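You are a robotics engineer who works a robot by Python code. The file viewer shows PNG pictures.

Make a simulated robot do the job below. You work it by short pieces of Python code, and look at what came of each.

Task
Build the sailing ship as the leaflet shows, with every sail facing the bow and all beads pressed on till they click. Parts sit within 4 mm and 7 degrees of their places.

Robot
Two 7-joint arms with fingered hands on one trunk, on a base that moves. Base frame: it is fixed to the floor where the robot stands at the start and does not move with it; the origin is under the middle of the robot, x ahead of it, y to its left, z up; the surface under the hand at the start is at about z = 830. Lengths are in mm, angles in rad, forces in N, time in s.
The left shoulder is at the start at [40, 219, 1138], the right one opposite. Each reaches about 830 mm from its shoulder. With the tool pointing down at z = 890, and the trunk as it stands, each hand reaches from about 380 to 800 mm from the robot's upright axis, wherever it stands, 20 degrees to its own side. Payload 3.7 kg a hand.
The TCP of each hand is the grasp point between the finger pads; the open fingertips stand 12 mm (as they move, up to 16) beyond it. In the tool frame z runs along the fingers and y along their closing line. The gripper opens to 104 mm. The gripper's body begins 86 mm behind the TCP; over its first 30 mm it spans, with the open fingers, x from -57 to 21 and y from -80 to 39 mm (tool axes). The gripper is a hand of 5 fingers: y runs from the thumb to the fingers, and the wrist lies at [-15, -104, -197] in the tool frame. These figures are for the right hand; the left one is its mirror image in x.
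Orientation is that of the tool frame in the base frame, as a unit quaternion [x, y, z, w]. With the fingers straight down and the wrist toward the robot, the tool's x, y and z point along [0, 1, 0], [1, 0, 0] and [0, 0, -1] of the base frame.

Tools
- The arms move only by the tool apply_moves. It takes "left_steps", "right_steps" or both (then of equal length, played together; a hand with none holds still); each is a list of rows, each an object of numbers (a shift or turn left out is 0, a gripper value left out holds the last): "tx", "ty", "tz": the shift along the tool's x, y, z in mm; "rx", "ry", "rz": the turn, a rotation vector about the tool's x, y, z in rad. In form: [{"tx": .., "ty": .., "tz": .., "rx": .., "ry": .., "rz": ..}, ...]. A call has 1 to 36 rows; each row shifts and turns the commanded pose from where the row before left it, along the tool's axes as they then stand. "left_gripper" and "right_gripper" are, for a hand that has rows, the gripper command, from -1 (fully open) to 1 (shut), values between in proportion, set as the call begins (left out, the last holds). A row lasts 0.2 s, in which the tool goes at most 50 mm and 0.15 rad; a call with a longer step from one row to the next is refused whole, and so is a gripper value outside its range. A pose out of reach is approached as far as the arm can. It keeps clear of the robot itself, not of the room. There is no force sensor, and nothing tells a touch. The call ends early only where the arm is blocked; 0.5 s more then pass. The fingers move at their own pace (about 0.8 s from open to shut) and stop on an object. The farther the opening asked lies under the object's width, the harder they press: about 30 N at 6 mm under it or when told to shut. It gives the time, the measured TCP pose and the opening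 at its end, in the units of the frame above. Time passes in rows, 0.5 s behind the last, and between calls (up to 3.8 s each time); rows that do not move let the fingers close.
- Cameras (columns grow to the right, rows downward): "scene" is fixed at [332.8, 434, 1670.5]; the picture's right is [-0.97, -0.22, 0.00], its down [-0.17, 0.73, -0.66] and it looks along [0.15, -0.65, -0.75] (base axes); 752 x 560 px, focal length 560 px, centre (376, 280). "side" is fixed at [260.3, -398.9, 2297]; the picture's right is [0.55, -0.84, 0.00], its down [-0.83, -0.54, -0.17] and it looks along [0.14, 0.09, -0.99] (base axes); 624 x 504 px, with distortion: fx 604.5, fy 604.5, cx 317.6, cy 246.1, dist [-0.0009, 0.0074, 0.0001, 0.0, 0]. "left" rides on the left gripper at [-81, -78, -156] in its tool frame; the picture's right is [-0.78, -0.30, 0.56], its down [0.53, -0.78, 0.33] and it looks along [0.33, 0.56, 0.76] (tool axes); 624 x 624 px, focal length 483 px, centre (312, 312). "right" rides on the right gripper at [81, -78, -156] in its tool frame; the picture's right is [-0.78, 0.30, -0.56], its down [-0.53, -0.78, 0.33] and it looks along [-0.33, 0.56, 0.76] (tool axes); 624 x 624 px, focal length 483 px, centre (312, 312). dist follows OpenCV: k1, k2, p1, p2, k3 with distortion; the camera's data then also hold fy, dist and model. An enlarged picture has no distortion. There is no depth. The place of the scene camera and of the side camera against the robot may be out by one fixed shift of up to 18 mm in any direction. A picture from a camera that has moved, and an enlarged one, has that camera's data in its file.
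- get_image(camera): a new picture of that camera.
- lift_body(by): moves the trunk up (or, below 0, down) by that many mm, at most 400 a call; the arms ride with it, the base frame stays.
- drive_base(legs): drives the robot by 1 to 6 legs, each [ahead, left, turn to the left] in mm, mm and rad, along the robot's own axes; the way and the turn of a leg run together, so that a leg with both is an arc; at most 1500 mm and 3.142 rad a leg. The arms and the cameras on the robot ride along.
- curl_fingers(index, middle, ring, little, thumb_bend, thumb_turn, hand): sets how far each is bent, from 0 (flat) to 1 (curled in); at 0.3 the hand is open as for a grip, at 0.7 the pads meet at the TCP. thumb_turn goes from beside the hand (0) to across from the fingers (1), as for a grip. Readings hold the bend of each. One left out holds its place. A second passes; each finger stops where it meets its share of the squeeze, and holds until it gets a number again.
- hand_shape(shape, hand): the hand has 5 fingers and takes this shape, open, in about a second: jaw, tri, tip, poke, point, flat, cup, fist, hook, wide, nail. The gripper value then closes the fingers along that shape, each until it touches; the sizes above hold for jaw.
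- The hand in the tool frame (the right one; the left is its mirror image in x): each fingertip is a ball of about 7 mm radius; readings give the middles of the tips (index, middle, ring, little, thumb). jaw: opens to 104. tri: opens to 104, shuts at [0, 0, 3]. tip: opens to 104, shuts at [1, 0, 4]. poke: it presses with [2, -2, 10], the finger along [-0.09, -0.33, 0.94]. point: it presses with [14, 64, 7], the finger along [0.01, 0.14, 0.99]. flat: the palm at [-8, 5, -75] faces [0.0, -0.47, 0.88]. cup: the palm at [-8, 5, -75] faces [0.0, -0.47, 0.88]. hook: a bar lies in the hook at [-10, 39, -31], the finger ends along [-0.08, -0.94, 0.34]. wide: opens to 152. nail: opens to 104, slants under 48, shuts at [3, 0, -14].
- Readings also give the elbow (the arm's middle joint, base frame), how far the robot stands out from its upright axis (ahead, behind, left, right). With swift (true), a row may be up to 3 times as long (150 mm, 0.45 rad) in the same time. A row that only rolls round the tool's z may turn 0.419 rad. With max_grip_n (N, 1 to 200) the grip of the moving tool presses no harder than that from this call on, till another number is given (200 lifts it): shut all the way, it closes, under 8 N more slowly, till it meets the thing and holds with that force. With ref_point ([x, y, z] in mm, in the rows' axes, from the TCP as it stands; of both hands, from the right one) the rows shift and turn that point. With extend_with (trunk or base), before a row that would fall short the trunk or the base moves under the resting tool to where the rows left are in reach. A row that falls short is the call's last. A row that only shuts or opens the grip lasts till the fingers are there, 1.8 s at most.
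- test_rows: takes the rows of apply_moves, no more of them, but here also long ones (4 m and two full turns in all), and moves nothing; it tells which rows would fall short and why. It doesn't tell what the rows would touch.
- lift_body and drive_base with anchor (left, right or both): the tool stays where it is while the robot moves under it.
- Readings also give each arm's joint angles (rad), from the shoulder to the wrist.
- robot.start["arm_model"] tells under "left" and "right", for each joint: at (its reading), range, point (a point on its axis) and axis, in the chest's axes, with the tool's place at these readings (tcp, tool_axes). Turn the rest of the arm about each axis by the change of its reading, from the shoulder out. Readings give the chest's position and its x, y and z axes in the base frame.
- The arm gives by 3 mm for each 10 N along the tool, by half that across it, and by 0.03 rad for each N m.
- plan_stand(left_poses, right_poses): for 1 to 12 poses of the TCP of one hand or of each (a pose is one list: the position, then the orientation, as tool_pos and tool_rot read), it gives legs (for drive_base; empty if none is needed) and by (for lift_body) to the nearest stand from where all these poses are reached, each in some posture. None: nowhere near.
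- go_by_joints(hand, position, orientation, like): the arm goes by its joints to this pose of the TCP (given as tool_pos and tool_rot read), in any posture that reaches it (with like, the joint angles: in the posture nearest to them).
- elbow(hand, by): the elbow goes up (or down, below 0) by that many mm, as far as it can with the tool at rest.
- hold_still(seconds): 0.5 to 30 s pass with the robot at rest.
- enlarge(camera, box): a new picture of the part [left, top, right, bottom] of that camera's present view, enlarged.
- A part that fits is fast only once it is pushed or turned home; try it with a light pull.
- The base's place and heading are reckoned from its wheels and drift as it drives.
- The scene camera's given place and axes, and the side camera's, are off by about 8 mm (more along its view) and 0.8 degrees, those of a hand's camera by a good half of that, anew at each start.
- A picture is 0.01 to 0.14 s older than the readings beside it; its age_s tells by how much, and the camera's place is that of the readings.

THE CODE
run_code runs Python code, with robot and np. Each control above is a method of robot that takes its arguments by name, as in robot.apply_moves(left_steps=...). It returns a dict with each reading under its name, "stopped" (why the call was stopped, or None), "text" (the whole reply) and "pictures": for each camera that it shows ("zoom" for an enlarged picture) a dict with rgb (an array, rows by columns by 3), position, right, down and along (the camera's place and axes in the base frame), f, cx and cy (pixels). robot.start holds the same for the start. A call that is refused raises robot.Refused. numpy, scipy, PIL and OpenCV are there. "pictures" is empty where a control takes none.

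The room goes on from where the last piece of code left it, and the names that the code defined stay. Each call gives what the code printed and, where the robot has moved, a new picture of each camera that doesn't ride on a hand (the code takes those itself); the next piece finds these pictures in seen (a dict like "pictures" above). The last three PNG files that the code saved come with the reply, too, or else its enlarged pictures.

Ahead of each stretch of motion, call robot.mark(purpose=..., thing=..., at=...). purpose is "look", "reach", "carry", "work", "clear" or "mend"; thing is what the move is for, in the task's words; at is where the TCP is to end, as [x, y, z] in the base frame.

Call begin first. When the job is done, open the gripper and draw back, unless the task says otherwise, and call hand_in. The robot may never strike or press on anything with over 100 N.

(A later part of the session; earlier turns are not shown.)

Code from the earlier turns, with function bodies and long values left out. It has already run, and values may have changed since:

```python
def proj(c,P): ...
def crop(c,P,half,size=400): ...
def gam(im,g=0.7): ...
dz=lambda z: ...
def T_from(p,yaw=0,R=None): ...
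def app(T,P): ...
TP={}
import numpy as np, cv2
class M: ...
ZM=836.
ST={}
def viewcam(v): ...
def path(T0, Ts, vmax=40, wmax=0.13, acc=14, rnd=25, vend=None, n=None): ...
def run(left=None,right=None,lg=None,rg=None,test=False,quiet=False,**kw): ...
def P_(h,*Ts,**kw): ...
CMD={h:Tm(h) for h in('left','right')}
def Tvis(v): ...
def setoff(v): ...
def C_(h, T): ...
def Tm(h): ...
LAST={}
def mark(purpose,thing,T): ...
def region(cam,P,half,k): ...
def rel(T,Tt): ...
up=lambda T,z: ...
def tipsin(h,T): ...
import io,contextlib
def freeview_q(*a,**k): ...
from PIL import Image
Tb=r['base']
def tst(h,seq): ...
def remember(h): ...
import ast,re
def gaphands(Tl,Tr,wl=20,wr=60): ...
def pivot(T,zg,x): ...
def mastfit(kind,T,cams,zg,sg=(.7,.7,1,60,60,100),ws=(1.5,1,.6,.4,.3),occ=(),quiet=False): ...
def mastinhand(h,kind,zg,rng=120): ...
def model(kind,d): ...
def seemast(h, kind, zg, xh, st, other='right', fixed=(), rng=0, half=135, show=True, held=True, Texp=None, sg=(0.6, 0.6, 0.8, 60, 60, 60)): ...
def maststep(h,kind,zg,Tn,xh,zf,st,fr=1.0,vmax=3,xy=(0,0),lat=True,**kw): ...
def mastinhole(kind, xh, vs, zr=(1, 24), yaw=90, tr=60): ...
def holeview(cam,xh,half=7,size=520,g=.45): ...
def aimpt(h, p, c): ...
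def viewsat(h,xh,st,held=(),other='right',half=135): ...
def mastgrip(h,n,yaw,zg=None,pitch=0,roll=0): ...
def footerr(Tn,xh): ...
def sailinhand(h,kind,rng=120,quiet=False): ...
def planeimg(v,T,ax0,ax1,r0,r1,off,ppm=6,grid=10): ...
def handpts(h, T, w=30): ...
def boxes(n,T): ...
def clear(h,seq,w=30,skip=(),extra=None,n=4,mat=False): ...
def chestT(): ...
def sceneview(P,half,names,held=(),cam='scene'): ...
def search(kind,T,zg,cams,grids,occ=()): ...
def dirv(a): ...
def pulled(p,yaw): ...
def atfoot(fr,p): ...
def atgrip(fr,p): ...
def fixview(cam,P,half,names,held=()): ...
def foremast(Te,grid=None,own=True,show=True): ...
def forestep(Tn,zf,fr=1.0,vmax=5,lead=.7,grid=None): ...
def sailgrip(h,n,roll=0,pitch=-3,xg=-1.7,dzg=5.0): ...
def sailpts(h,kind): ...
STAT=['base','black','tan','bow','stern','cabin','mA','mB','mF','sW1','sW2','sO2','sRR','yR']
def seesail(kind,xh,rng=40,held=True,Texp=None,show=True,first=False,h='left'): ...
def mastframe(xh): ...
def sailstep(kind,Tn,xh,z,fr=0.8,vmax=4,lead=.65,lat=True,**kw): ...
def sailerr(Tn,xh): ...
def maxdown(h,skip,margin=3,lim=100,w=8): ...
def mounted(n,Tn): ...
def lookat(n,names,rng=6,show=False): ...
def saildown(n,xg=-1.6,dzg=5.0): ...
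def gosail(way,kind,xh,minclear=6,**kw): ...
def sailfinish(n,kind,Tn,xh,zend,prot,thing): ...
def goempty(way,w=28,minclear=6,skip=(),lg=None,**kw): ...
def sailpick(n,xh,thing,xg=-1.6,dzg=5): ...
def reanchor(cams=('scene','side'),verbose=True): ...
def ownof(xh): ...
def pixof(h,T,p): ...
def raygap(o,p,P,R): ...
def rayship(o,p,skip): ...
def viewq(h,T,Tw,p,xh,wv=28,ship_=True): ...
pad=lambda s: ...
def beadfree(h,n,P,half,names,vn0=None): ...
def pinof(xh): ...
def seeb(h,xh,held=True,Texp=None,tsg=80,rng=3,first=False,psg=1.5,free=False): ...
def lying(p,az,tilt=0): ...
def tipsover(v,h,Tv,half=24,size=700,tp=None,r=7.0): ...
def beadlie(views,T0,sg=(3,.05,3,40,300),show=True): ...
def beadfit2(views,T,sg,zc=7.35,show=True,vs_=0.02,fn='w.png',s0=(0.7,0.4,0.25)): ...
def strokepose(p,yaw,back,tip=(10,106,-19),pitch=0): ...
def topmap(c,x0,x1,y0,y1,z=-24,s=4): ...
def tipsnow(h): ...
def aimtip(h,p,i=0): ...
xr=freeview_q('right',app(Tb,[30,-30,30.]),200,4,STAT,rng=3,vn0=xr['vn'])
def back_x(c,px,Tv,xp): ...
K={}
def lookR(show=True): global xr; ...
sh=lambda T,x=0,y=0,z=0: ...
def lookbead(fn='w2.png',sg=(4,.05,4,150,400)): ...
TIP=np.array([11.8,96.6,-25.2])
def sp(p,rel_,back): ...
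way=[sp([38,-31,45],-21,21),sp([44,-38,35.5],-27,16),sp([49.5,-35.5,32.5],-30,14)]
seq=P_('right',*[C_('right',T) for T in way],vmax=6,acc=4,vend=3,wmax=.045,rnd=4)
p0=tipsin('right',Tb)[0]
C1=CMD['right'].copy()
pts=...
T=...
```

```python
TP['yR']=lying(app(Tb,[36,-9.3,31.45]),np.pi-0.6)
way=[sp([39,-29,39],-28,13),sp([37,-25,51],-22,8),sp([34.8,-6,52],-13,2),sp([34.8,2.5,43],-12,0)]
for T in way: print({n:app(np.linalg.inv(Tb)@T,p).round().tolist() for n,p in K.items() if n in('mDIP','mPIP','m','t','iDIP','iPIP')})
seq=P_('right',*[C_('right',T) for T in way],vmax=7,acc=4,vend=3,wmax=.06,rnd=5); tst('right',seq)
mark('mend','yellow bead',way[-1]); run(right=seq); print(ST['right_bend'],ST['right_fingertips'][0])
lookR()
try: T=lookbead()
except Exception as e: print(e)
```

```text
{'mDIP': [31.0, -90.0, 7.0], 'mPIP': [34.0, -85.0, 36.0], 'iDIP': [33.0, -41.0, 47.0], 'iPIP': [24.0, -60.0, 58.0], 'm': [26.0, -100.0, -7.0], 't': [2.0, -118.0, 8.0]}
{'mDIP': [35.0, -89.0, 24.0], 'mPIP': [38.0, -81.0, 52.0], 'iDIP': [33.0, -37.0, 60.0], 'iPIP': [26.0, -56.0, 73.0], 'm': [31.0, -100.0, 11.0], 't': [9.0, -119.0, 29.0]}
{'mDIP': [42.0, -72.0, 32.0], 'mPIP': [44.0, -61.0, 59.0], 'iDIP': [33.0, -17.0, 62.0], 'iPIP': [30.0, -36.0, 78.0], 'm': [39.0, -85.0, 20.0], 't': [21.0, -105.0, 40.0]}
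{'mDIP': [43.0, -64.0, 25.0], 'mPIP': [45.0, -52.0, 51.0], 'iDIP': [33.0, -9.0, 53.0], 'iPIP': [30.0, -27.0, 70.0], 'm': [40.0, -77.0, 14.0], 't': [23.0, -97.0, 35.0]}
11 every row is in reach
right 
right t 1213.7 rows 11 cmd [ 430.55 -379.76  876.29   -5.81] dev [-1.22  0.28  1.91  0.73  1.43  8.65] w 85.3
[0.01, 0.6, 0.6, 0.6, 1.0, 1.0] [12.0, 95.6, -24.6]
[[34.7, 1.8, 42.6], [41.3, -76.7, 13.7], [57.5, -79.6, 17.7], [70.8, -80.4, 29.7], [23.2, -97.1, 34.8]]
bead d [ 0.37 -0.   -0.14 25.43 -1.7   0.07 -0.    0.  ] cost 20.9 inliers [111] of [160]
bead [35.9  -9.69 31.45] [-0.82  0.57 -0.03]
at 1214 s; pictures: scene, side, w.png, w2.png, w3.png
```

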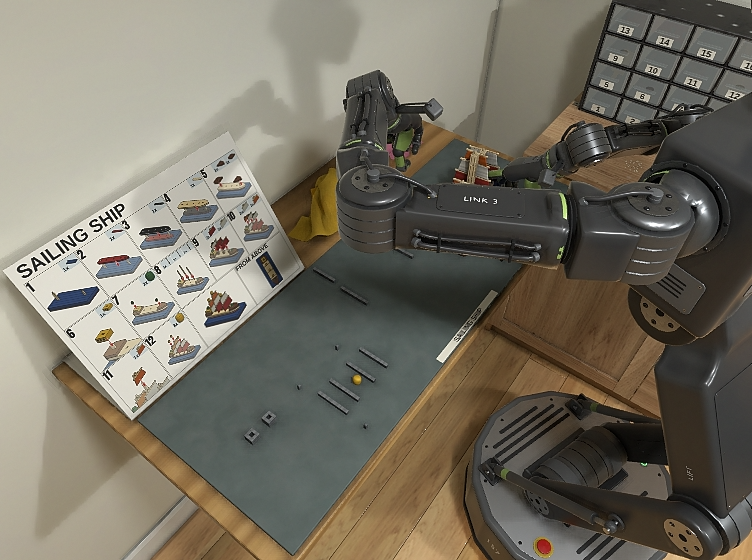

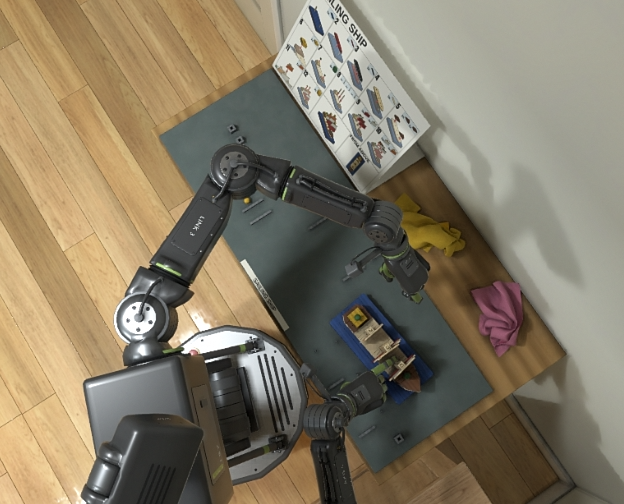

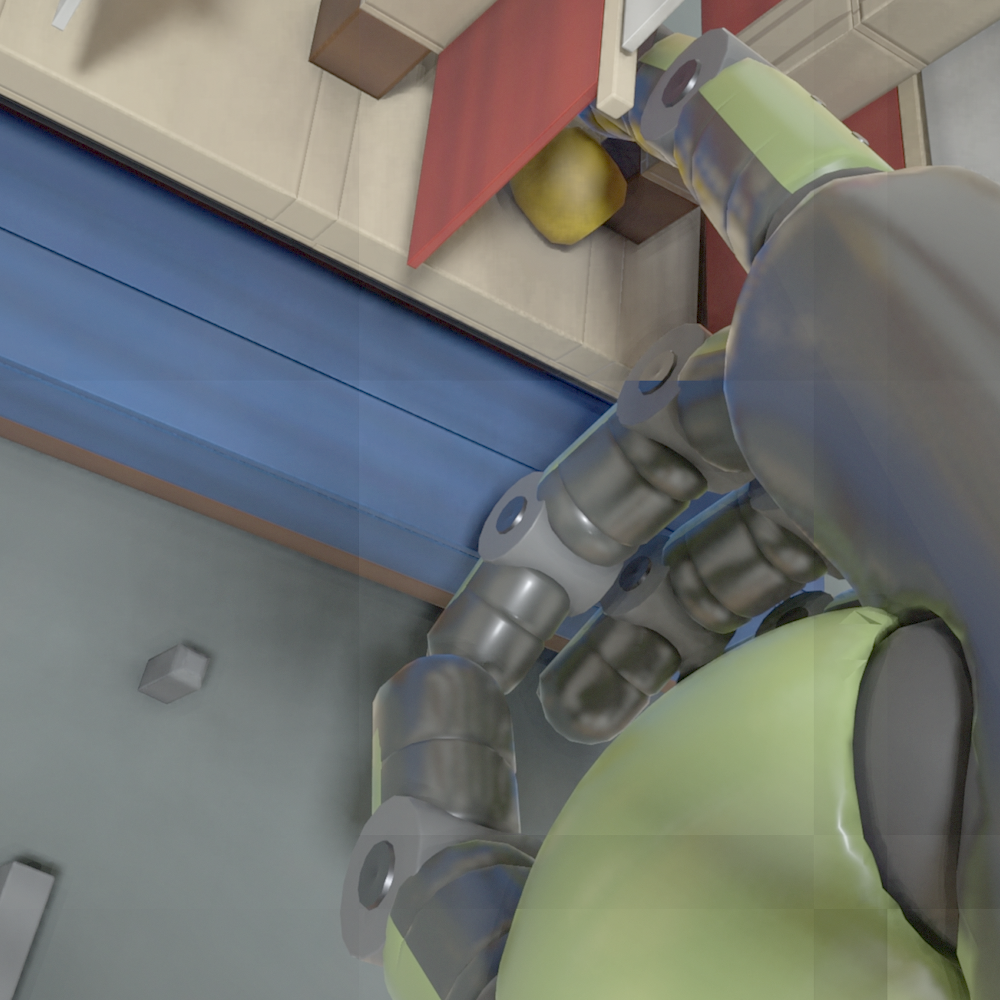

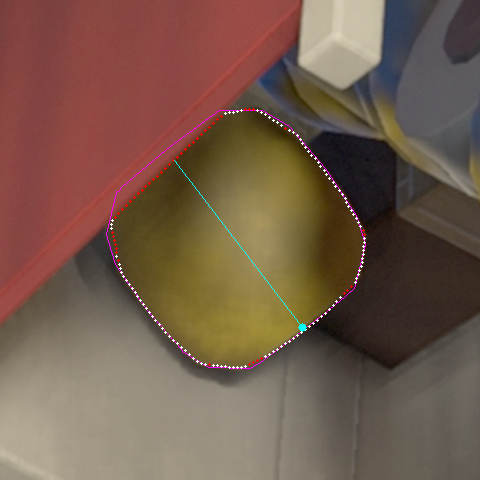

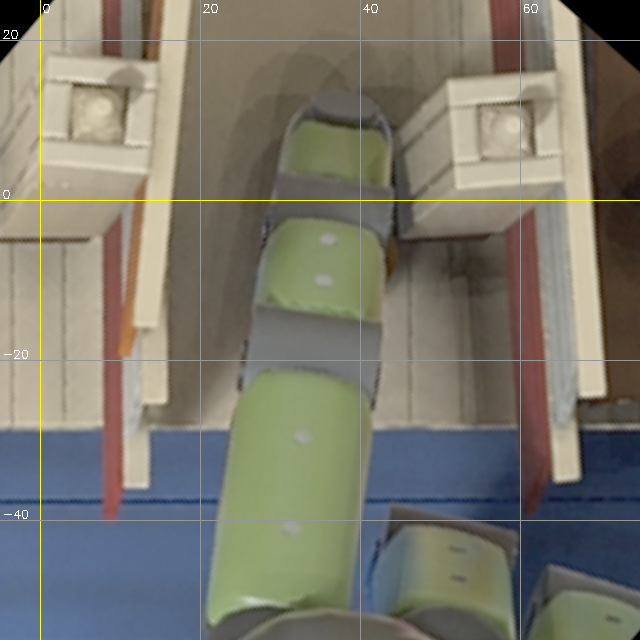

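```python
TP['yR']=T
way=[sp([34.6,2.2,38.5],-12,0),sp([34.6,-3,37.5],-14,2),sp([34.8,-10.5,38],-20,8)]
seq=P_('right',*[C_('right',T) for T in way],vmax=2.6,acc=2,vend=2,wmax=.035,rnd=1); run(right=seq); print(ST['right_bend'],ST['right_fingertips'][0])
lookR(); TP['yR']=sh(TP['yR'],0,-11,0)
try: T=lookbead(sg=(5,.05,5,150,600))
except Exception as e: print(e)
```

```text
right t 1216.4 rows 11 cmd [ 422.26 -368.49  857.94  -13.82] dev [-1.75  0.77  2.86 -5.59  0.35  4.71] w 87.5
[0.0, 0.6, 0.6, 0.6, 1.0, 1.0] [12.0, 98.8, -25.8]
[[35.0, -8.0, 38.0], [31.4, -85.3, -2.3], [46.9, -90.9, 1.9], [59.3, -95.0, 14.1], [9.8, -105.4, 15.3]]
bead d [ 5.29  0.    2.66 35.18 40.06 -0.02 -0.    0.  ] cost 43.8 inliers [79] of [168]
bead [ 30.72 -23.54  31.38] [-0.84  0.53 -0.06]
at 1217 s; pictures: scene, side, w.png, w2.png, w3.png
```

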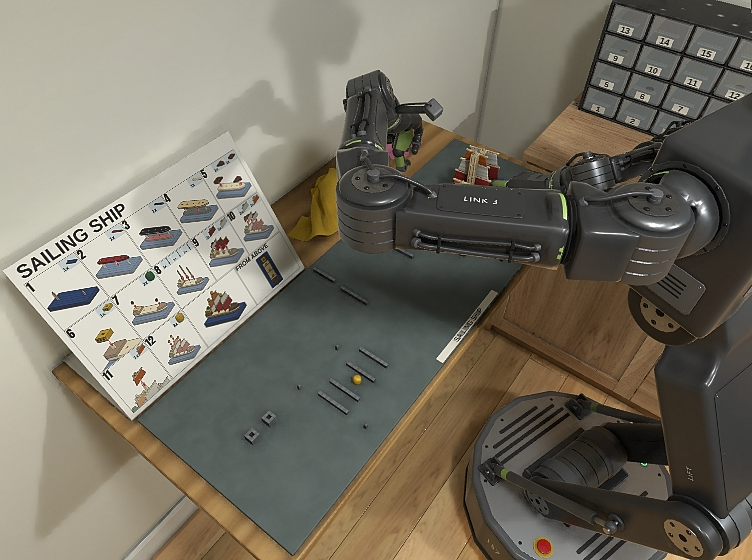

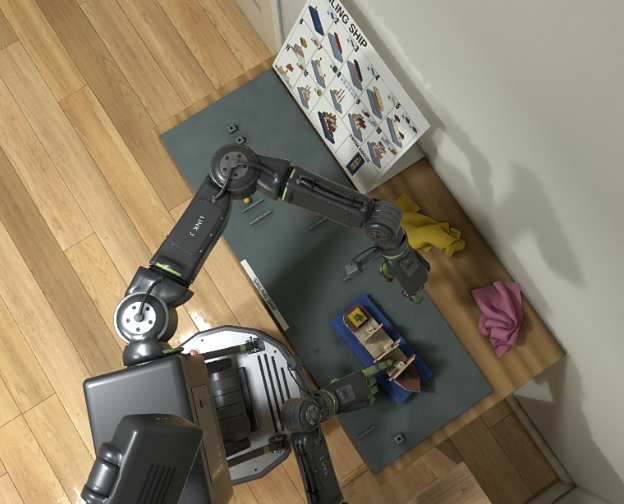

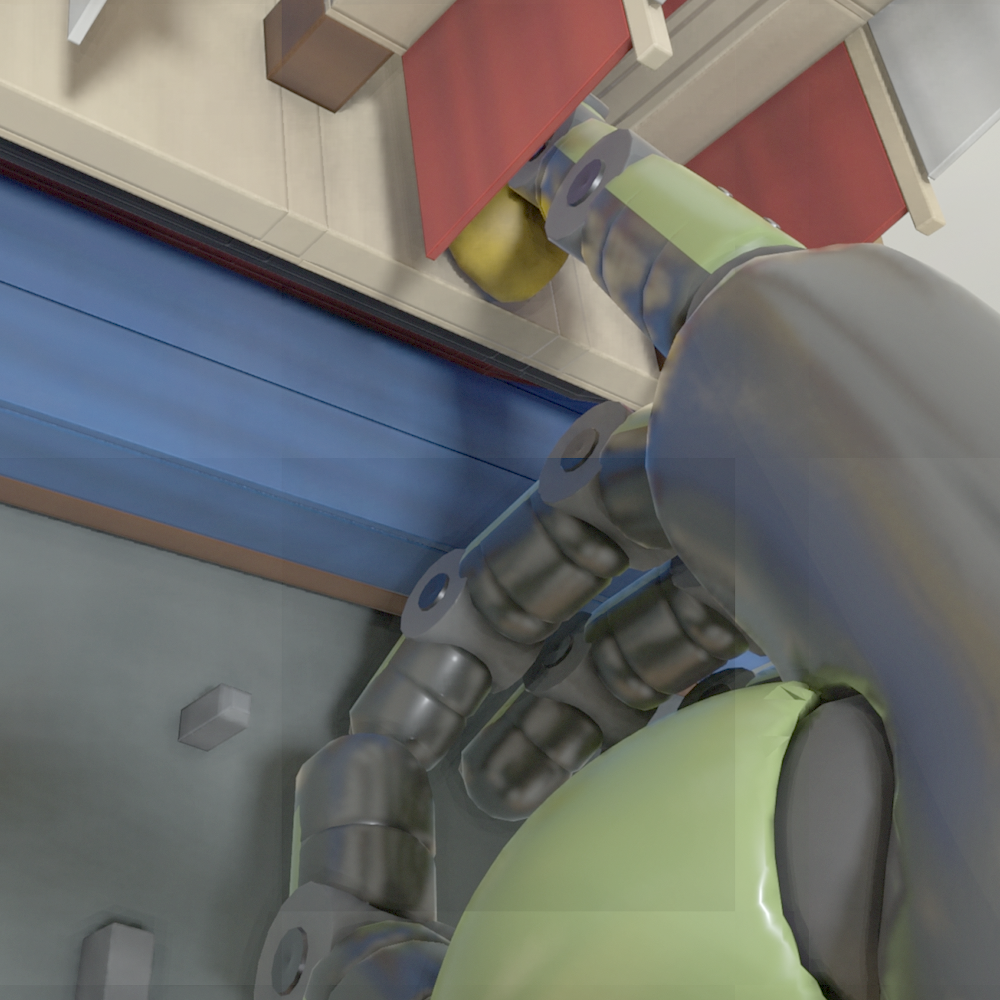

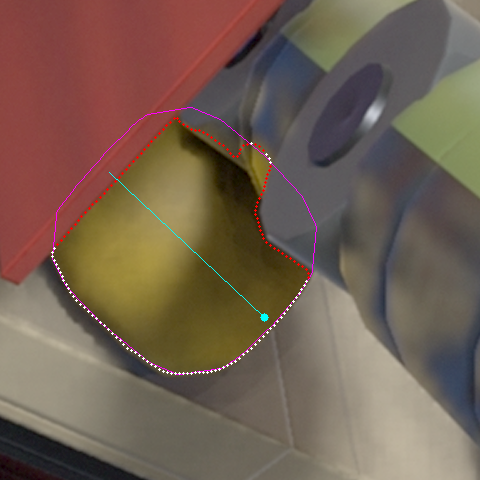

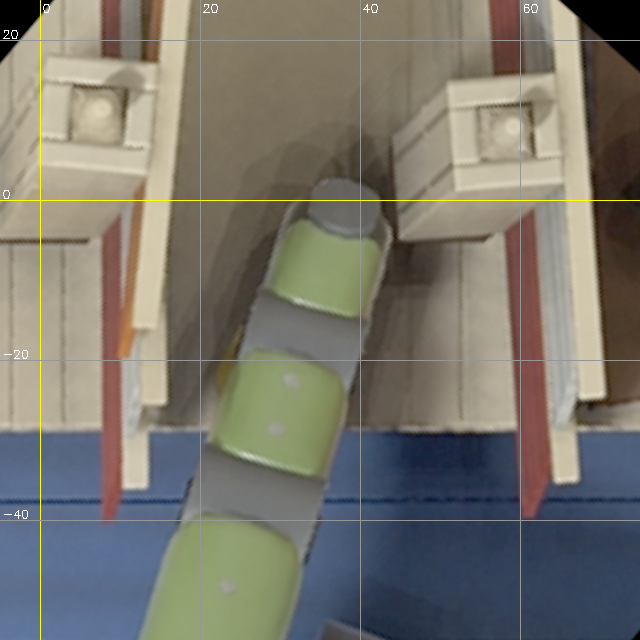

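```python
TP['yR']=T
way=[sp([32,-8,42.5],-20,14),sp([29.8,-10.5,42.5],-20,19.5),sp([29,-15,40.5],-20,19.5),sp([28.3,-22.5,39.8],-20,19.5)]
for T in way: print({n:app(np.linalg.inv(Tb)@T,p).round().tolist() for n,p in K.items() if n in('mDIP','m','r','t','tIP','iPIP')})
seq=P_('right',*[C_('right',T) for T in way],vmax=2.6,acc=2,vend=1.8,wmax=.06,rnd=1); run(right=seq+[seq[-1]]); print(ST['right_bend'],ST['right_fingertips'][0])
lookR()
vs_=region('side',app(Tb,[30,-80,0.]),130,6); vs_['vn']=np.zeros(6); Image.fromarray(topmap(viewcam(vs_),-60,120,-190,10,z=-10,s=5)).save('w2.png')
```

```text
{'mDIP': [33.0, -69.0, 10.0], 'iPIP': [22.0, -42.0, 61.0], 'tIP': [1.0, -124.0, 16.0], 'm': [30.0, -79.0, -5.0], 'r': [46.0, -85.0, -0.0], 't': [8.0, -101.0, 10.0]}
{'mDIP': [32.0, -68.0, 4.0], 'iPIP': [19.0, -46.0, 58.0], 'tIP': [0.0, -123.0, 4.0], 'm': [29.0, -77.0, -11.0], 'r': [45.0, -83.0, -7.0], 't': [7.0, -100.0, 1.0]}
{'mDIP': [31.0, -73.0, 2.0], 'iPIP': [18.0, -50.0, 56.0], 'tIP': [-1.0, -128.0, 2.0], 'm': [28.0, -81.0, -13.0], 'r': [44.0, -88.0, -9.0], 't': [6.0, -104.0, -1.0]}
{'mDIP': [31.0, -80.0, 2.0], 'iPIP': [17.0, -58.0, 55.0], 'tIP': [-1.0, -135.0, 2.0], 'm': [28.0, -89.0, -14.0], 'r': [43.0, -95.0, -9.0], 't': [6.0, -112.0, -2.0]}
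right t 1220.0 rows 14 cmd [ 418.68 -365.72  842.57  -14.04] dev [-2.09  0.22  2.03 -0.21  2.94  1.54] w 85.4
[0.0, 0.6, 0.6, 0.6, 1.0, 1.0] [11.8, 95.7, -23.6]
[[29.2, -23.7, 37.6], [28.8, -89.5, -14.0], [44.0, -96.0, -9.9], [55.6, -102.5, 2.0], [6.1, -112.4, -1.9]]
at 1220 s; pictures: scene, side, w.png, w2.png
```

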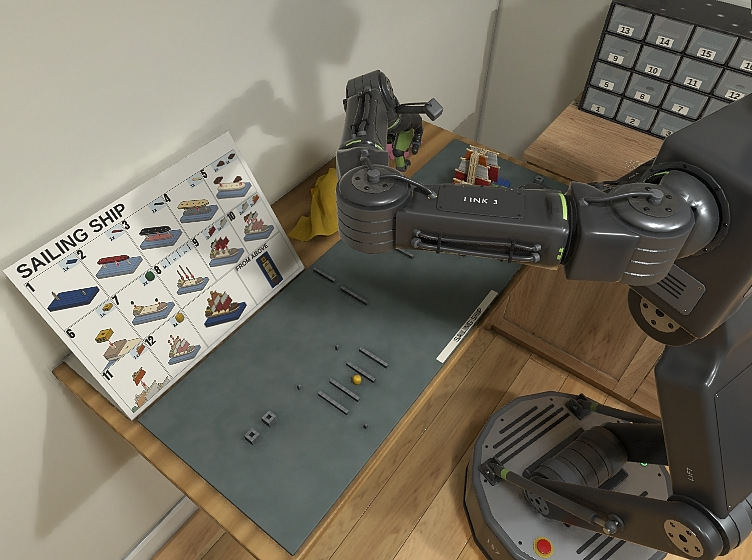

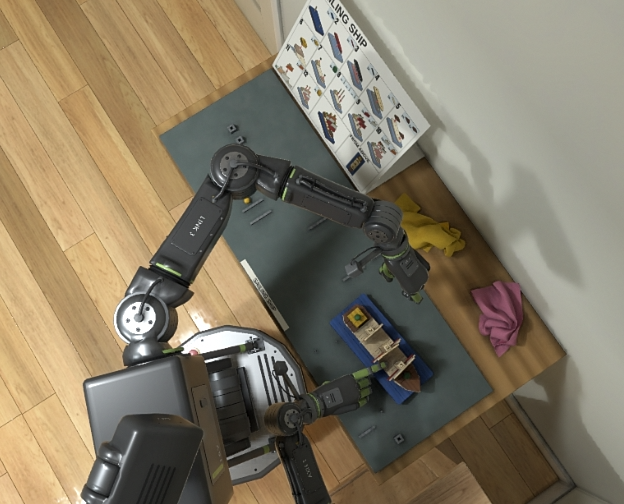

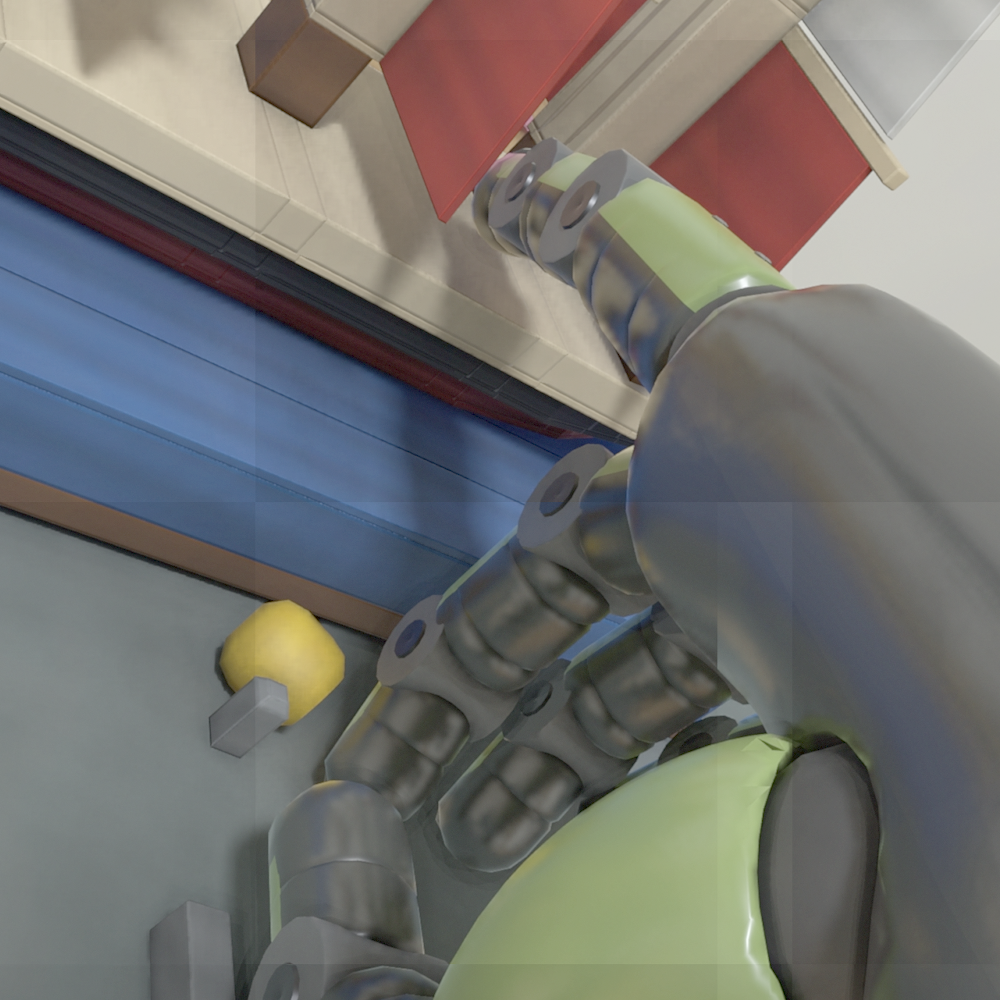

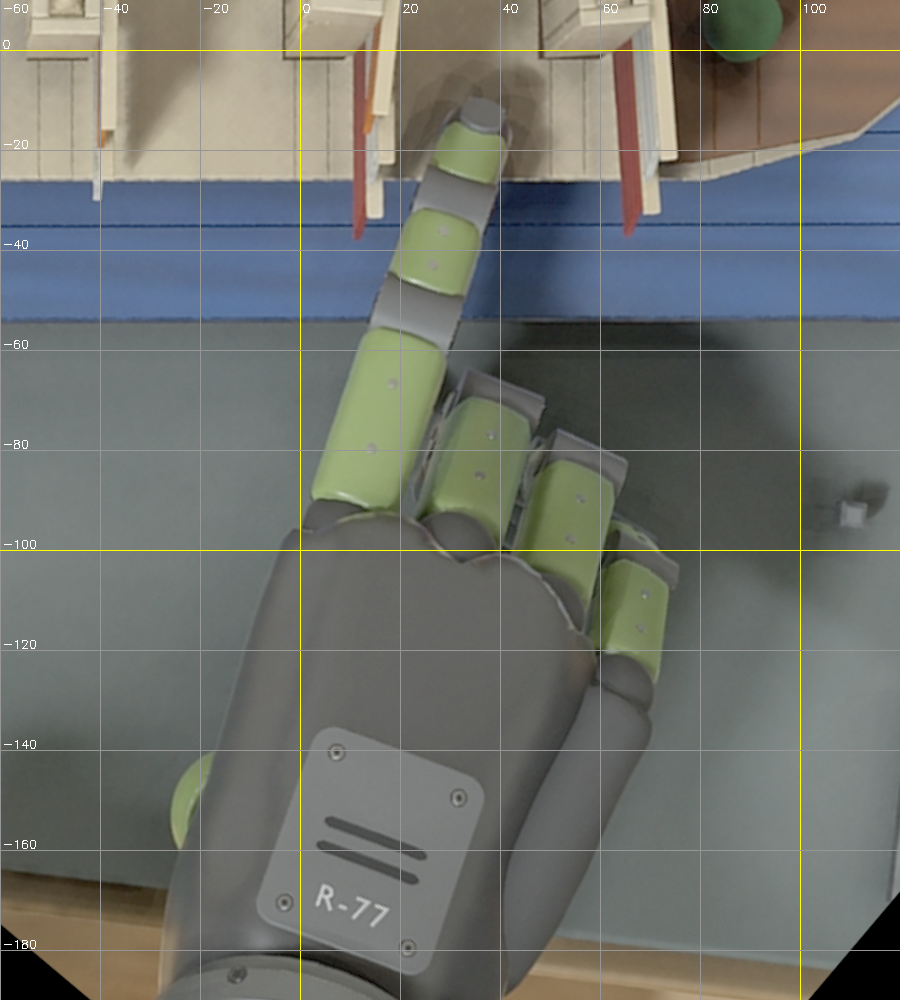

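```python
def beadsearch(views,p,n=6):
    out=[]
    for k in range(n+1):
        T0=lying(p,np.pi*k/n) if k<n else T_from(p-dz(7.35)); sg=(4,.05,4,60,300) if k<n else (4,4,.05,10,10)
        f=io.StringIO()
        try:
            with contextlib.redirect_stdout(f): T=beadfit2(views,T0,sg,show=False)
        except Exception as e: continue
        c=float(re.search(r'cost ([\d.]+)',f.getvalue()).group(1)); out.append((c,T)); print(k,c,rel(up(T,7.35),Tb)[:3],(Tb[:3,:3].T@T[:3,2]).round(2),f.getvalue().split('inliers')[1].strip())
    return min(out,key=lambda a:a[0])[1]
T=beadsearch([xr],app(Tb,[13,-70,-16.55]))
T=beadfit2([xr],T,(4,.05,4,60,300),fn='w2.png'); TP['yR']=T
c=crop(viewcam(xr),up(T,7.35)[:3,3],16,900); Image.fromarray(gam(c['rgb'],.7)).save('w.png'); print(app(np.linalg.inv(Tb),viewcam(xr)['position']))
```

```text
0 45.7 [ 18.1  -71.93 -16.55] [ 0.71 -0.71  0.01] [85] of [177]
1 50.5 [ 18.14 -72.03 -16.55] [ 0.7  -0.71  0.02] [86] of [180]
2 60.2 [ 18.11 -72.07 -16.55] [ 0.73 -0.68 -0.02] [88] of [182]
3 42.6 [ 18.17 -72.1  -16.55] [-0.71  0.71 -0.01] [100] of [183]
4 38.8 [ 18.15 -72.08 -16.55] [-0.72  0.7  -0.  ] [98] of [183]
5 38.4 [ 18.14 -72.08 -16.55] [-0.72  0.69  0.  ] [98] of [183]
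6 61.1 [ 17.5  -72.59 -16.54] [-0.01  0.01  1.  ] [53] of [182]
bead d [ -0.02   0.    -0.07  11.17 -22.85  -0.07   0.    -0.  ] cost 32.2 inliers [119] of [185]
[-105.58 -190.79  104.71]
at 1220 s; pictures: w2.png, w.png
```

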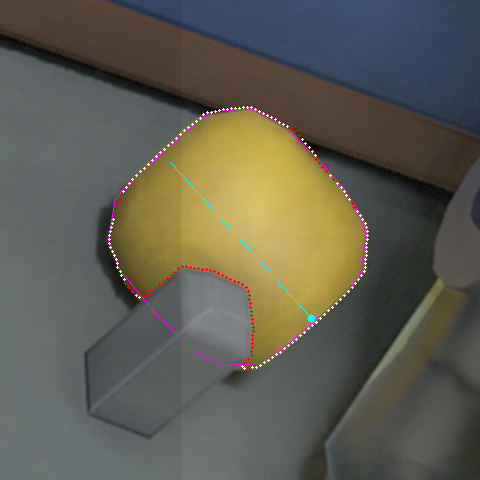

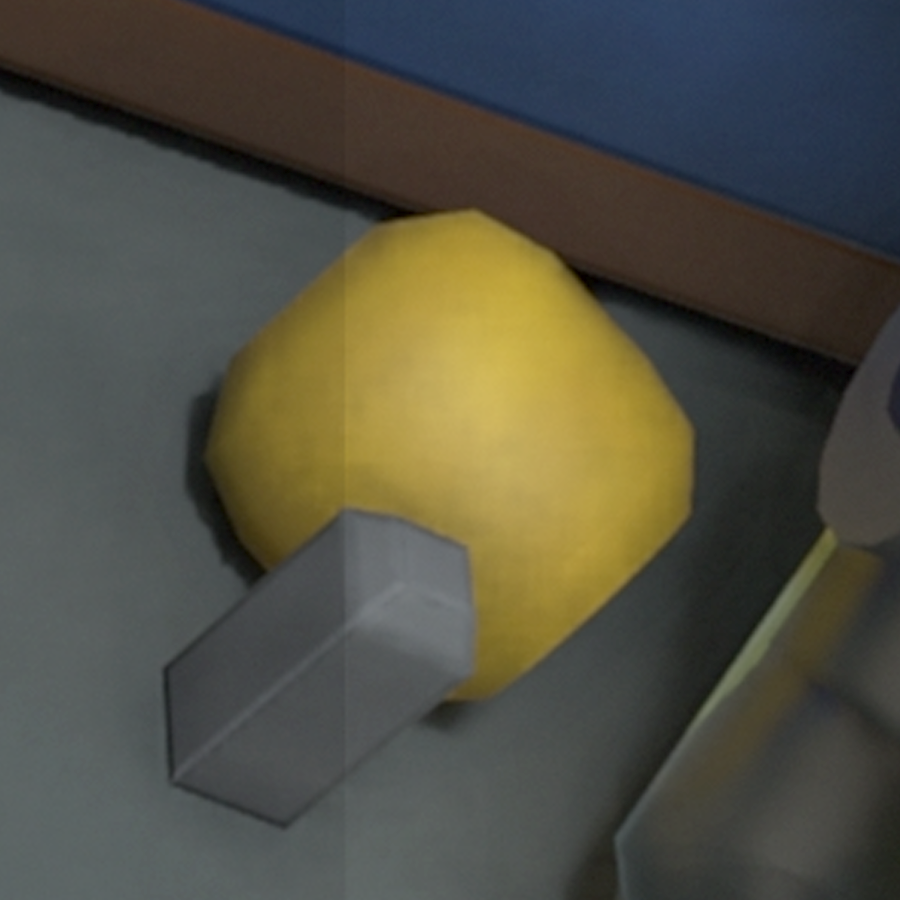

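```python
pb=up(TP['yR'],7.35)[:3,3]
xl=freeview_q('left',app(Tb,[10,-30,30.]),170,6,STAT,rng=3,vn0=LAST['left']['vn']); LAST['left']=xl; setoff(xl)
c=crop(viewcam(xl),pb,18,800); im=gam(c['rgb'],.6).copy()
for zz,col in((0,(0,255,255)),(14.7,(255,0,255))):
    q=proj(c,app(TP['yR'],[[4.4*np.cos(a),4.4*np.sin(a),zz] for a in np.linspace(0,6.28,16)]))
    for a,b in q: cv2.circle(im,(int(a),int(b)),1,col,-1)
Image.fromarray(im).save('w.png')
sc=region('scene',pb,40,6); sc['vn']=np.zeros(6); Image.fromarray(gam(crop(viewcam(sc),pb,40,600)['rgb'],.6)).save('w2.png')
```

```text
at 1220 s; pictures: w.png, w2.png
```

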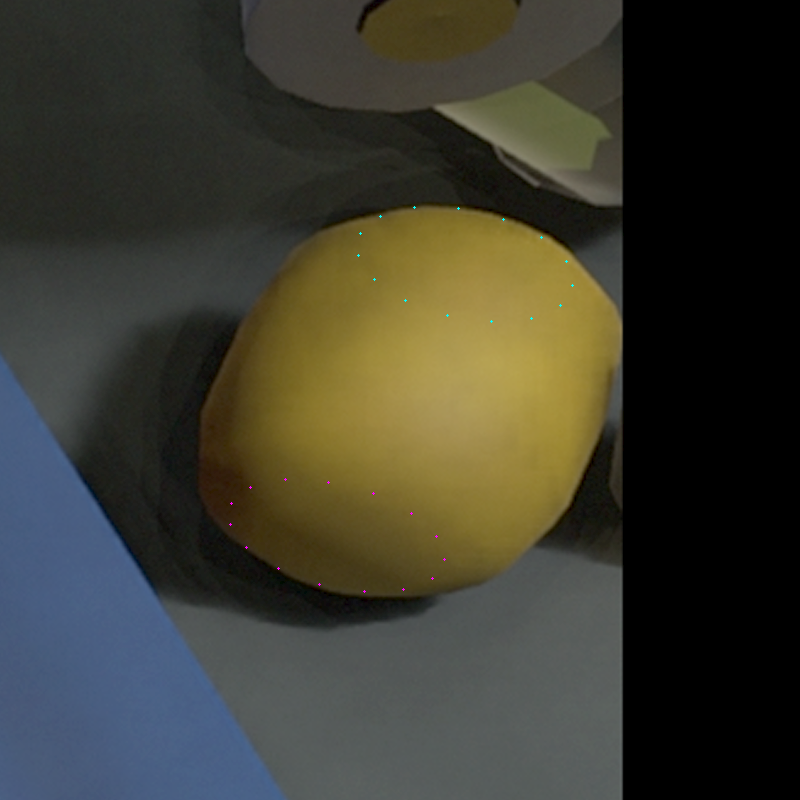

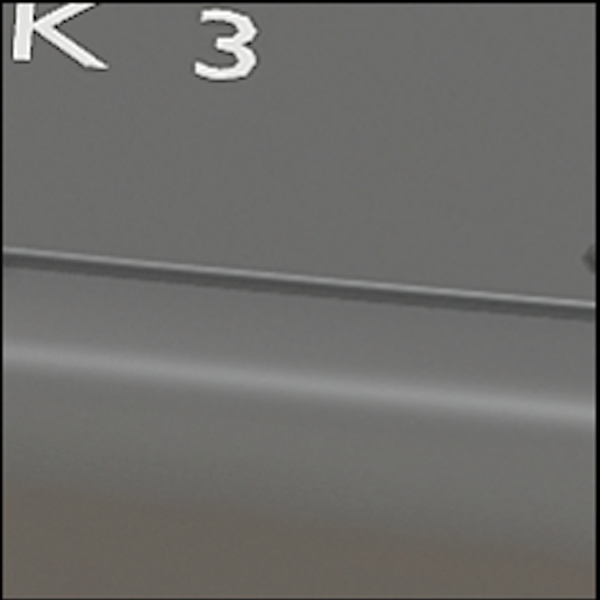

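```python
FP=np.array([(*TIP,7.3),(11.5,101,-15,3),(11,85.4,-35.5,8.5),(10,67,-52,9.5),(9,50,-66,9.5),(8,33,-80,13),
 (-10.4,19.8,4.2,7.8),(-10.4,33.4,-7.2,8.7),(-10,40,-20,8.5),(-10,45.3,-33.6,9.7),(-10,38,-58,10),(-27.4,20.8,.2,7.8),(-27.4,31.9,-14.4,8.7),(-27,42,-39,9.7),(-27,34,-62,10),(-40.5,22.8,-11.8,7.5),(-42,34,-44,9.5),(-43,26,-70,10),
 (2.5,-3.5,-16.8,9),(1,-25.6,-27.9,11),(0,-38,-42,10),(0,-45,-59,13),(0,-32,-72,22),(-5,-45,-105,30),(-15,20,-85,18),(-40,15,-90,18),(-20,-15,-105,36),(-15,-60,-145,45),(-15,-104,-197,58),(84,-83,-163,27),(50,-88,-168,16)],float)
MATB={'peg1':((9.5,-83.5,-24),(14.5,-78.5,-11)),'peg2':((108,-96,-24),(113,-91,-11)),'bar1':((-10,-157,-24),(2,-108,-16)),'bar2':((118,-178,-24),(129,-127,-16)),'peg3':((-82,-72,-24),(-77,-67,-11)),'peg4':((-97,-124,-24),(-92,-119,-11))}
def clearF(seq,pts,skip=(),n=6):
    O=[(k,)+b for k,T in TP.items() if k not in skip for b in boxes(k,T)]+[(k,Tb,np.array(a,float),np.array(b,float)) for k,(a,b) in MATB.items()]; best={}
    for i,T in enumerate(seq):
        P,R=(app(T,pts[:,:3]),pts[:,3]) if not callable(pts) else pts(T)
        ds=[(k,np.linalg.norm(np.maximum(np.maximum(lo-q,q-hi),0),axis=1)-R) for k,To,lo,hi in O for q in [app(np.linalg.inv(To),P)]]+[('mat',P[:,2]-ZM-R)]
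        for k,d in ds:
            j=int(np.argmin(d))
            if k not in best or d[j]<best[k][0]: best[k]=(round(float(d[j]),1),i,j)
    print('clear',sorted([(v,k) for k,v in best.items()])[:n])
Tv=Tvis(xr)
way=[sp([26,-50,52],-16,15),sp([15,-76,45],12,-8),sp([7,-70,22],36,-26),sp([6.5,-66.5,4],38,-28)]
kw=dict(vmax=16,acc=6,vend=4,wmax=.12,rnd=10); sq=path(Tv,way,**kw); clearF(sq,FP)
pull=[sp([6.5,-66.5,-12.5],38,-28),sp([24,-76,-12.5],38,-28),sp([46,-100,-12.5],38,-28)]; clearF(path(way[-1],pull,vmax=4),FP,skip=('yR',))
seq=P_('right',*[C_('right',T) for T in way],**kw); tst('right',seq+P_('right',seq[-1],C_('right',pull[-1]))[-1:]); print(min(gaphands(Tm('left'),a,28,28) for a in sq))
```

```text
clear [((2.2, 15, 1), 'yR'), ((4.2, 0, 6), 'mat'), ((4.9, 15, 0), 'base'), ((5.6, 0, 1), 'tan'), ((7.9, 0, 2), 'sRR'), ((7.9, 0, 18), 'bar1')]
clear [((-2.6, 10, 1), 'mat'), ((-1.4, 6, 0), 'peg1'), ((4.2, 0, 0), 'base'), ((6.5, 17, 6), 'bar2'), ((15.3, 8, 15), 'peg2'), ((15.4, 2, 25), 'sRL')]
17 every row is in reach
right 
186.4
at 1220 s; pictures: scene, side
```

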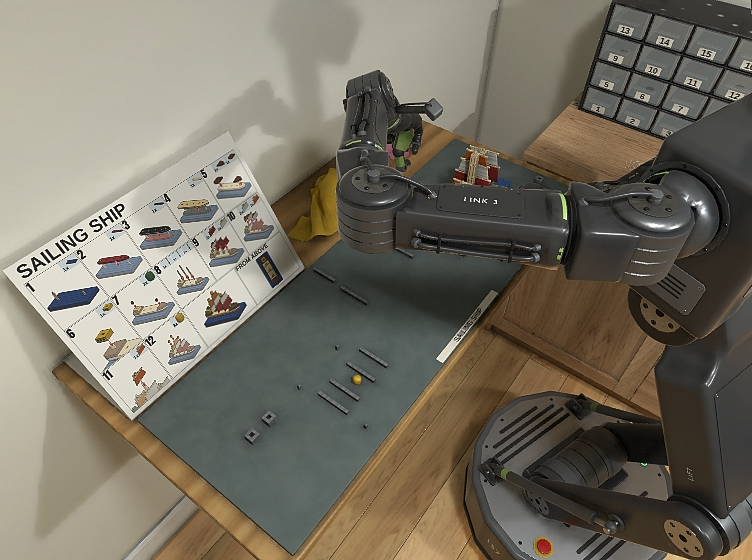

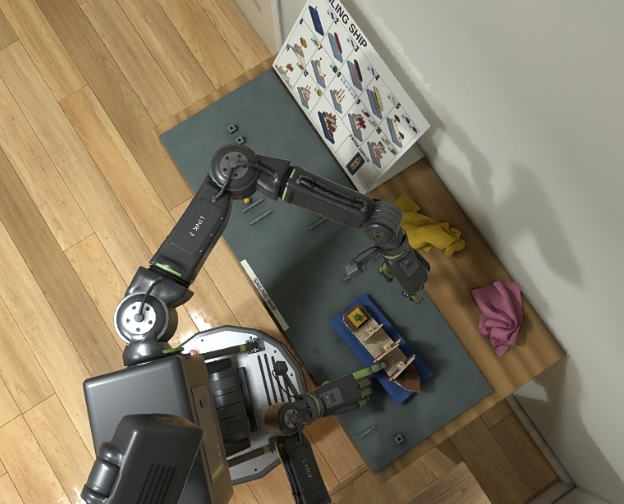

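```python
way[-1]=sp([6.5,-67,8],38,-28); seq=P_('right',*[C_('right',T) for T in way],**kw)
mark('mend','yellow bead',sp([6.5,-66.5,-11],38,-28)); run(right=seq); print(ST['right_bend'],ST['right_fingertips'][0],ST['right_joint angles'])
def lookM(p,half=45):
    global xr
    xr=freeview_q('right',app(Tb,[p[0]-10,-50,10.]),190,4,STAT,rng=4,vn0=xr['vn']); LAST['right']=xr; setoff(xr); print(xr['vn'].round(1),tipsin('right',Tb).round(1).tolist())
    c=crop(viewcam(xr),app(Tb,p),half,1000); Image.fromarray(gam(c['rgb'],.6)).save('w.png')
lookM([18,-72,-14.],40); remember('right')
T=beadfit2([xr],TP['yR'],(3,.05,3,60,200),fn='w2.png'); print('bead',rel(up(T,7.35),Tb)[:3],(Tb[:3,:3].T@T[:3,2]).round(3))
```

```text
right t 1223.6 rows 16 cmd [ 394.8  -432.93  890.26   44.21] dev [-0.79  0.25  3.44 -5.2  -0.37 -0.6 ] w 85.4
[0.0, 0.6, 0.6, 0.6, 1.0, 1.0] [11.8, 95.7, -23.6] [1.208, 0.503, -1.435, 1.874, 1.21, -1.47, 0.232]
[ 2.7  1.6 -0.6  1.8 -2.4  0.6] [[8.0, -67.1, 8.2], [74.8, -116.1, 19.3], [86.3, -104.1, 22.7], [92.1, -90.2, 32.4], [70.9, -133.1, 49.0]]
bead d [  0.29   0.    -0.19 -12.16  30.11  -0.     0.     0.  ] cost 16.5 inliers [138] of [181]
bead [ 18.14 -72.45 -16.54] [-0.73  0.69  0.  ]
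at 1224 s; pictures: scene, side, w.png, w2.png
```

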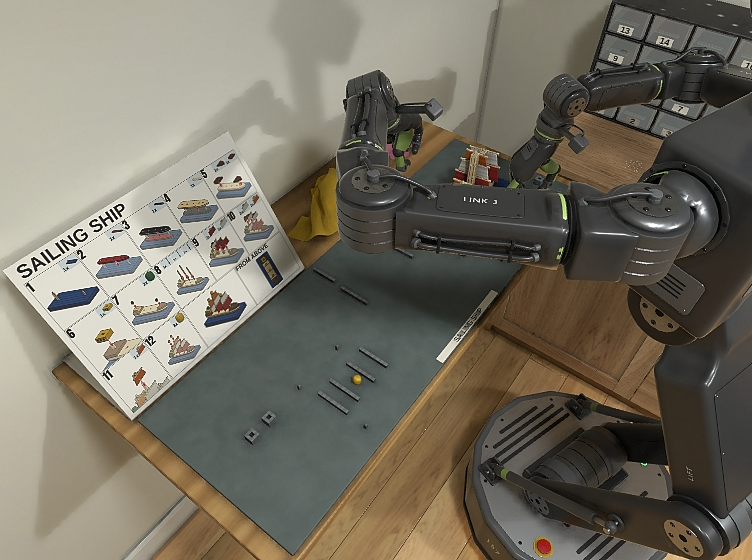

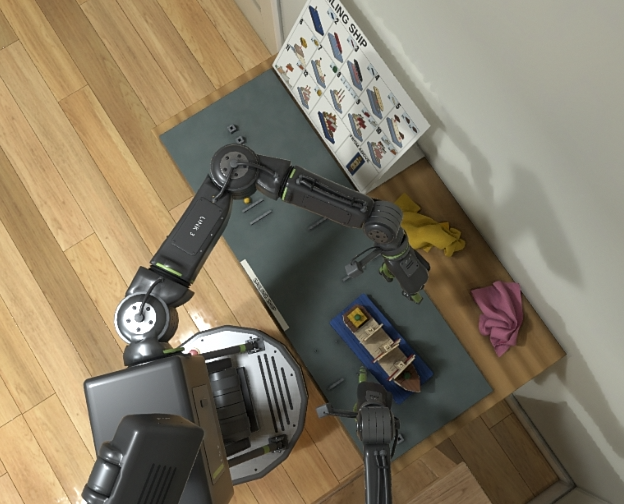

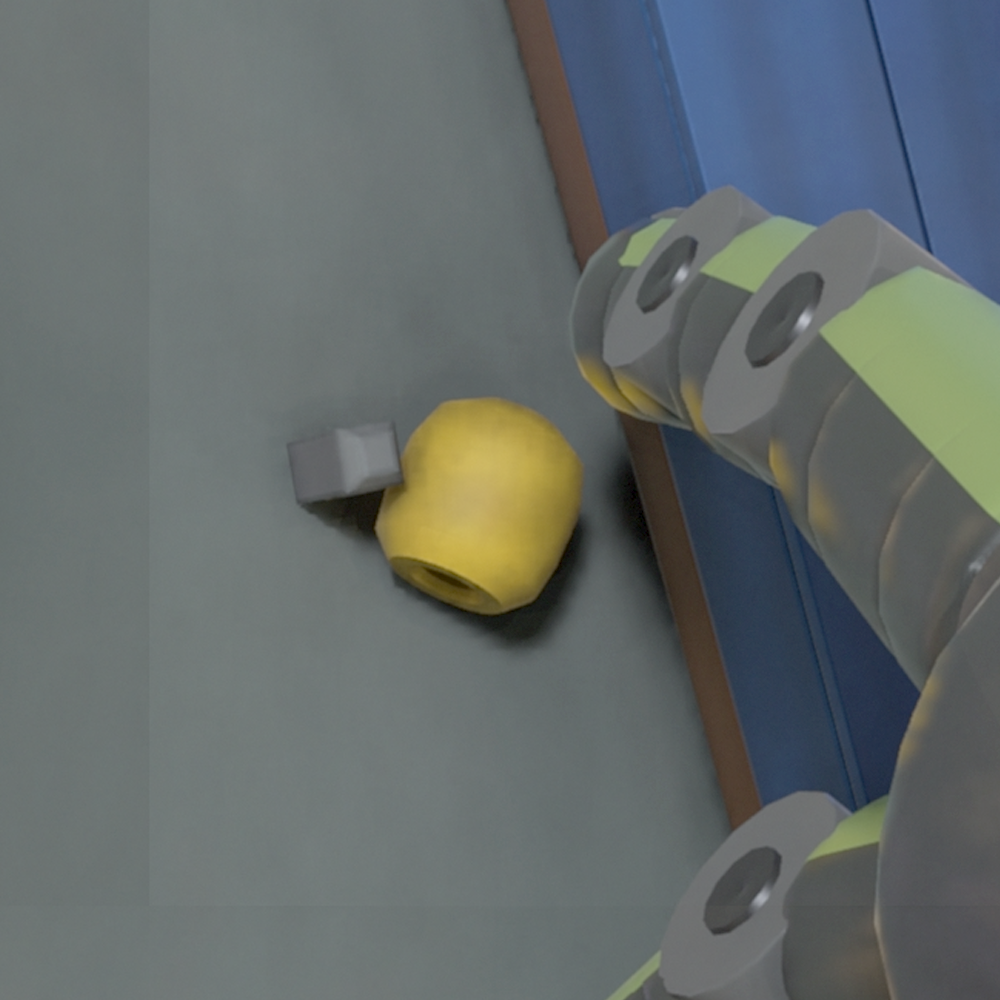

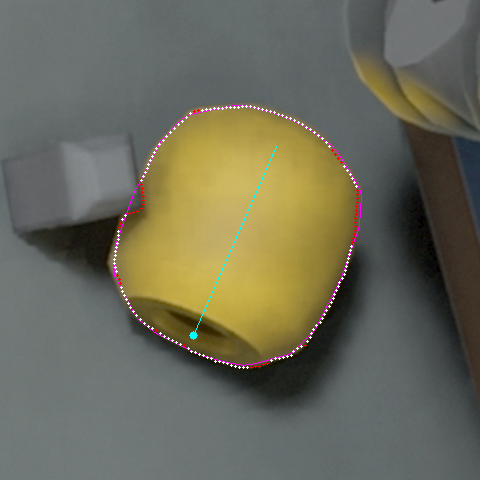

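```python
TP['yR']=T; p0=tipsin('right',Tb)[0]; C1=CMD['right'].copy()
way=[sh(C1,*(np.array(p)-p0)) for p in((4.8,-65.3,-2),(4.8,-65.3,-11.5),(15,-70.5,-11.5),(25,-77,-11.5))]
mark('mend','yellow bead',way[-1]); run(right=P_('right',*way,vmax=4,acc=3,vend=2.5,rnd=1.5)); print(ST['right_fingertips'][0])
lookM([35,-84,-14.],40)
def findbead(v,p,z=-16.55,r=25):
    c=crop(viewcam(v),app(Tb,[p[0],p[1],z]),r+10,400); im=c['rgb'].astype(np.float32); g=(np.minimum(im[...,0],im[...,1])-im[...,2])/(np.minimum(im[...,0],im[...,1])+8)
    m=cv2.morphologyEx(((g>.55)&(im[...,0]>im[...,1]*1.05)).astype(np.uint8),cv2.MORPH_OPEN,np.ones((9,9),np.uint8)); n,lab,st_,ce=cv2.connectedComponentsWithStats(m); k=1+np.argmax(st_[1:,4]); px=ce[k]
    d=np.array(c['along'])+np.array(c['right'])*(px[0]-c['cx'])/c['f']+np.array(c['down'])*(px[1]-c['cy'])/c['f']; o=np.array(c['position']); return o+d*(app(Tb,[0,0,z])[2]-o[2])/d[2]
pb=findbead(xr,(36,-84)); T=beadsearch([xr],pb); T=beadfit2([xr],T,(3,.05,3,60,200),fn='w2.png')
```

```text
right t 1226.2 rows 12 cmd [ 386.94 -450.98  870.59   44.21] dev [-0.07 -0.4   1.71 -4.83  1.53 -1.  ] w 85.4
[11.8, 95.7, -23.6]
[ 2.4  0.9 -0.1 -0.3 -1.2 -3. ] [[25.9, -76.4, -11.6], [92.7, -125.4, -0.6], [104.2, -113.4, 2.8], [110.0, -99.5, 12.5], [88.8, -142.4, 29.1]]
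0 39.1 [ 39.32 -68.15 -16.54] [ 0.97 -0.23 -0.02] [37] of [118]
1 39.1 [ 38.51 -68.17 -16.54] [0.84 0.54 0.01] [35] of [119]
2 35.2 [ 38.66 -66.96 -16.54] [-0.53  0.85  0.05] [59] of [118]
3 30.3 [ 38.65 -67.   -16.54] [-0.54  0.84  0.05] [61] of [119]
4 28.5 [ 38.64 -67.01 -16.54] [-0.56  0.83  0.05] [61] of [118]
5 29.5 [ 38.63 -67.02 -16.54] [-0.56  0.82  0.05] [62] of [119]
6 34.2 [ 39.57 -67.15 -16.54] [0. 0. 1.] [43] of [118]
bead d [ -0.03   0.    -0.04 -40.32 -24.63  -0.02   0.    -0.  ] cost 27.1 inliers [63] of [119]
at 1226 s; pictures: scene, side, w.png, w2.png
```

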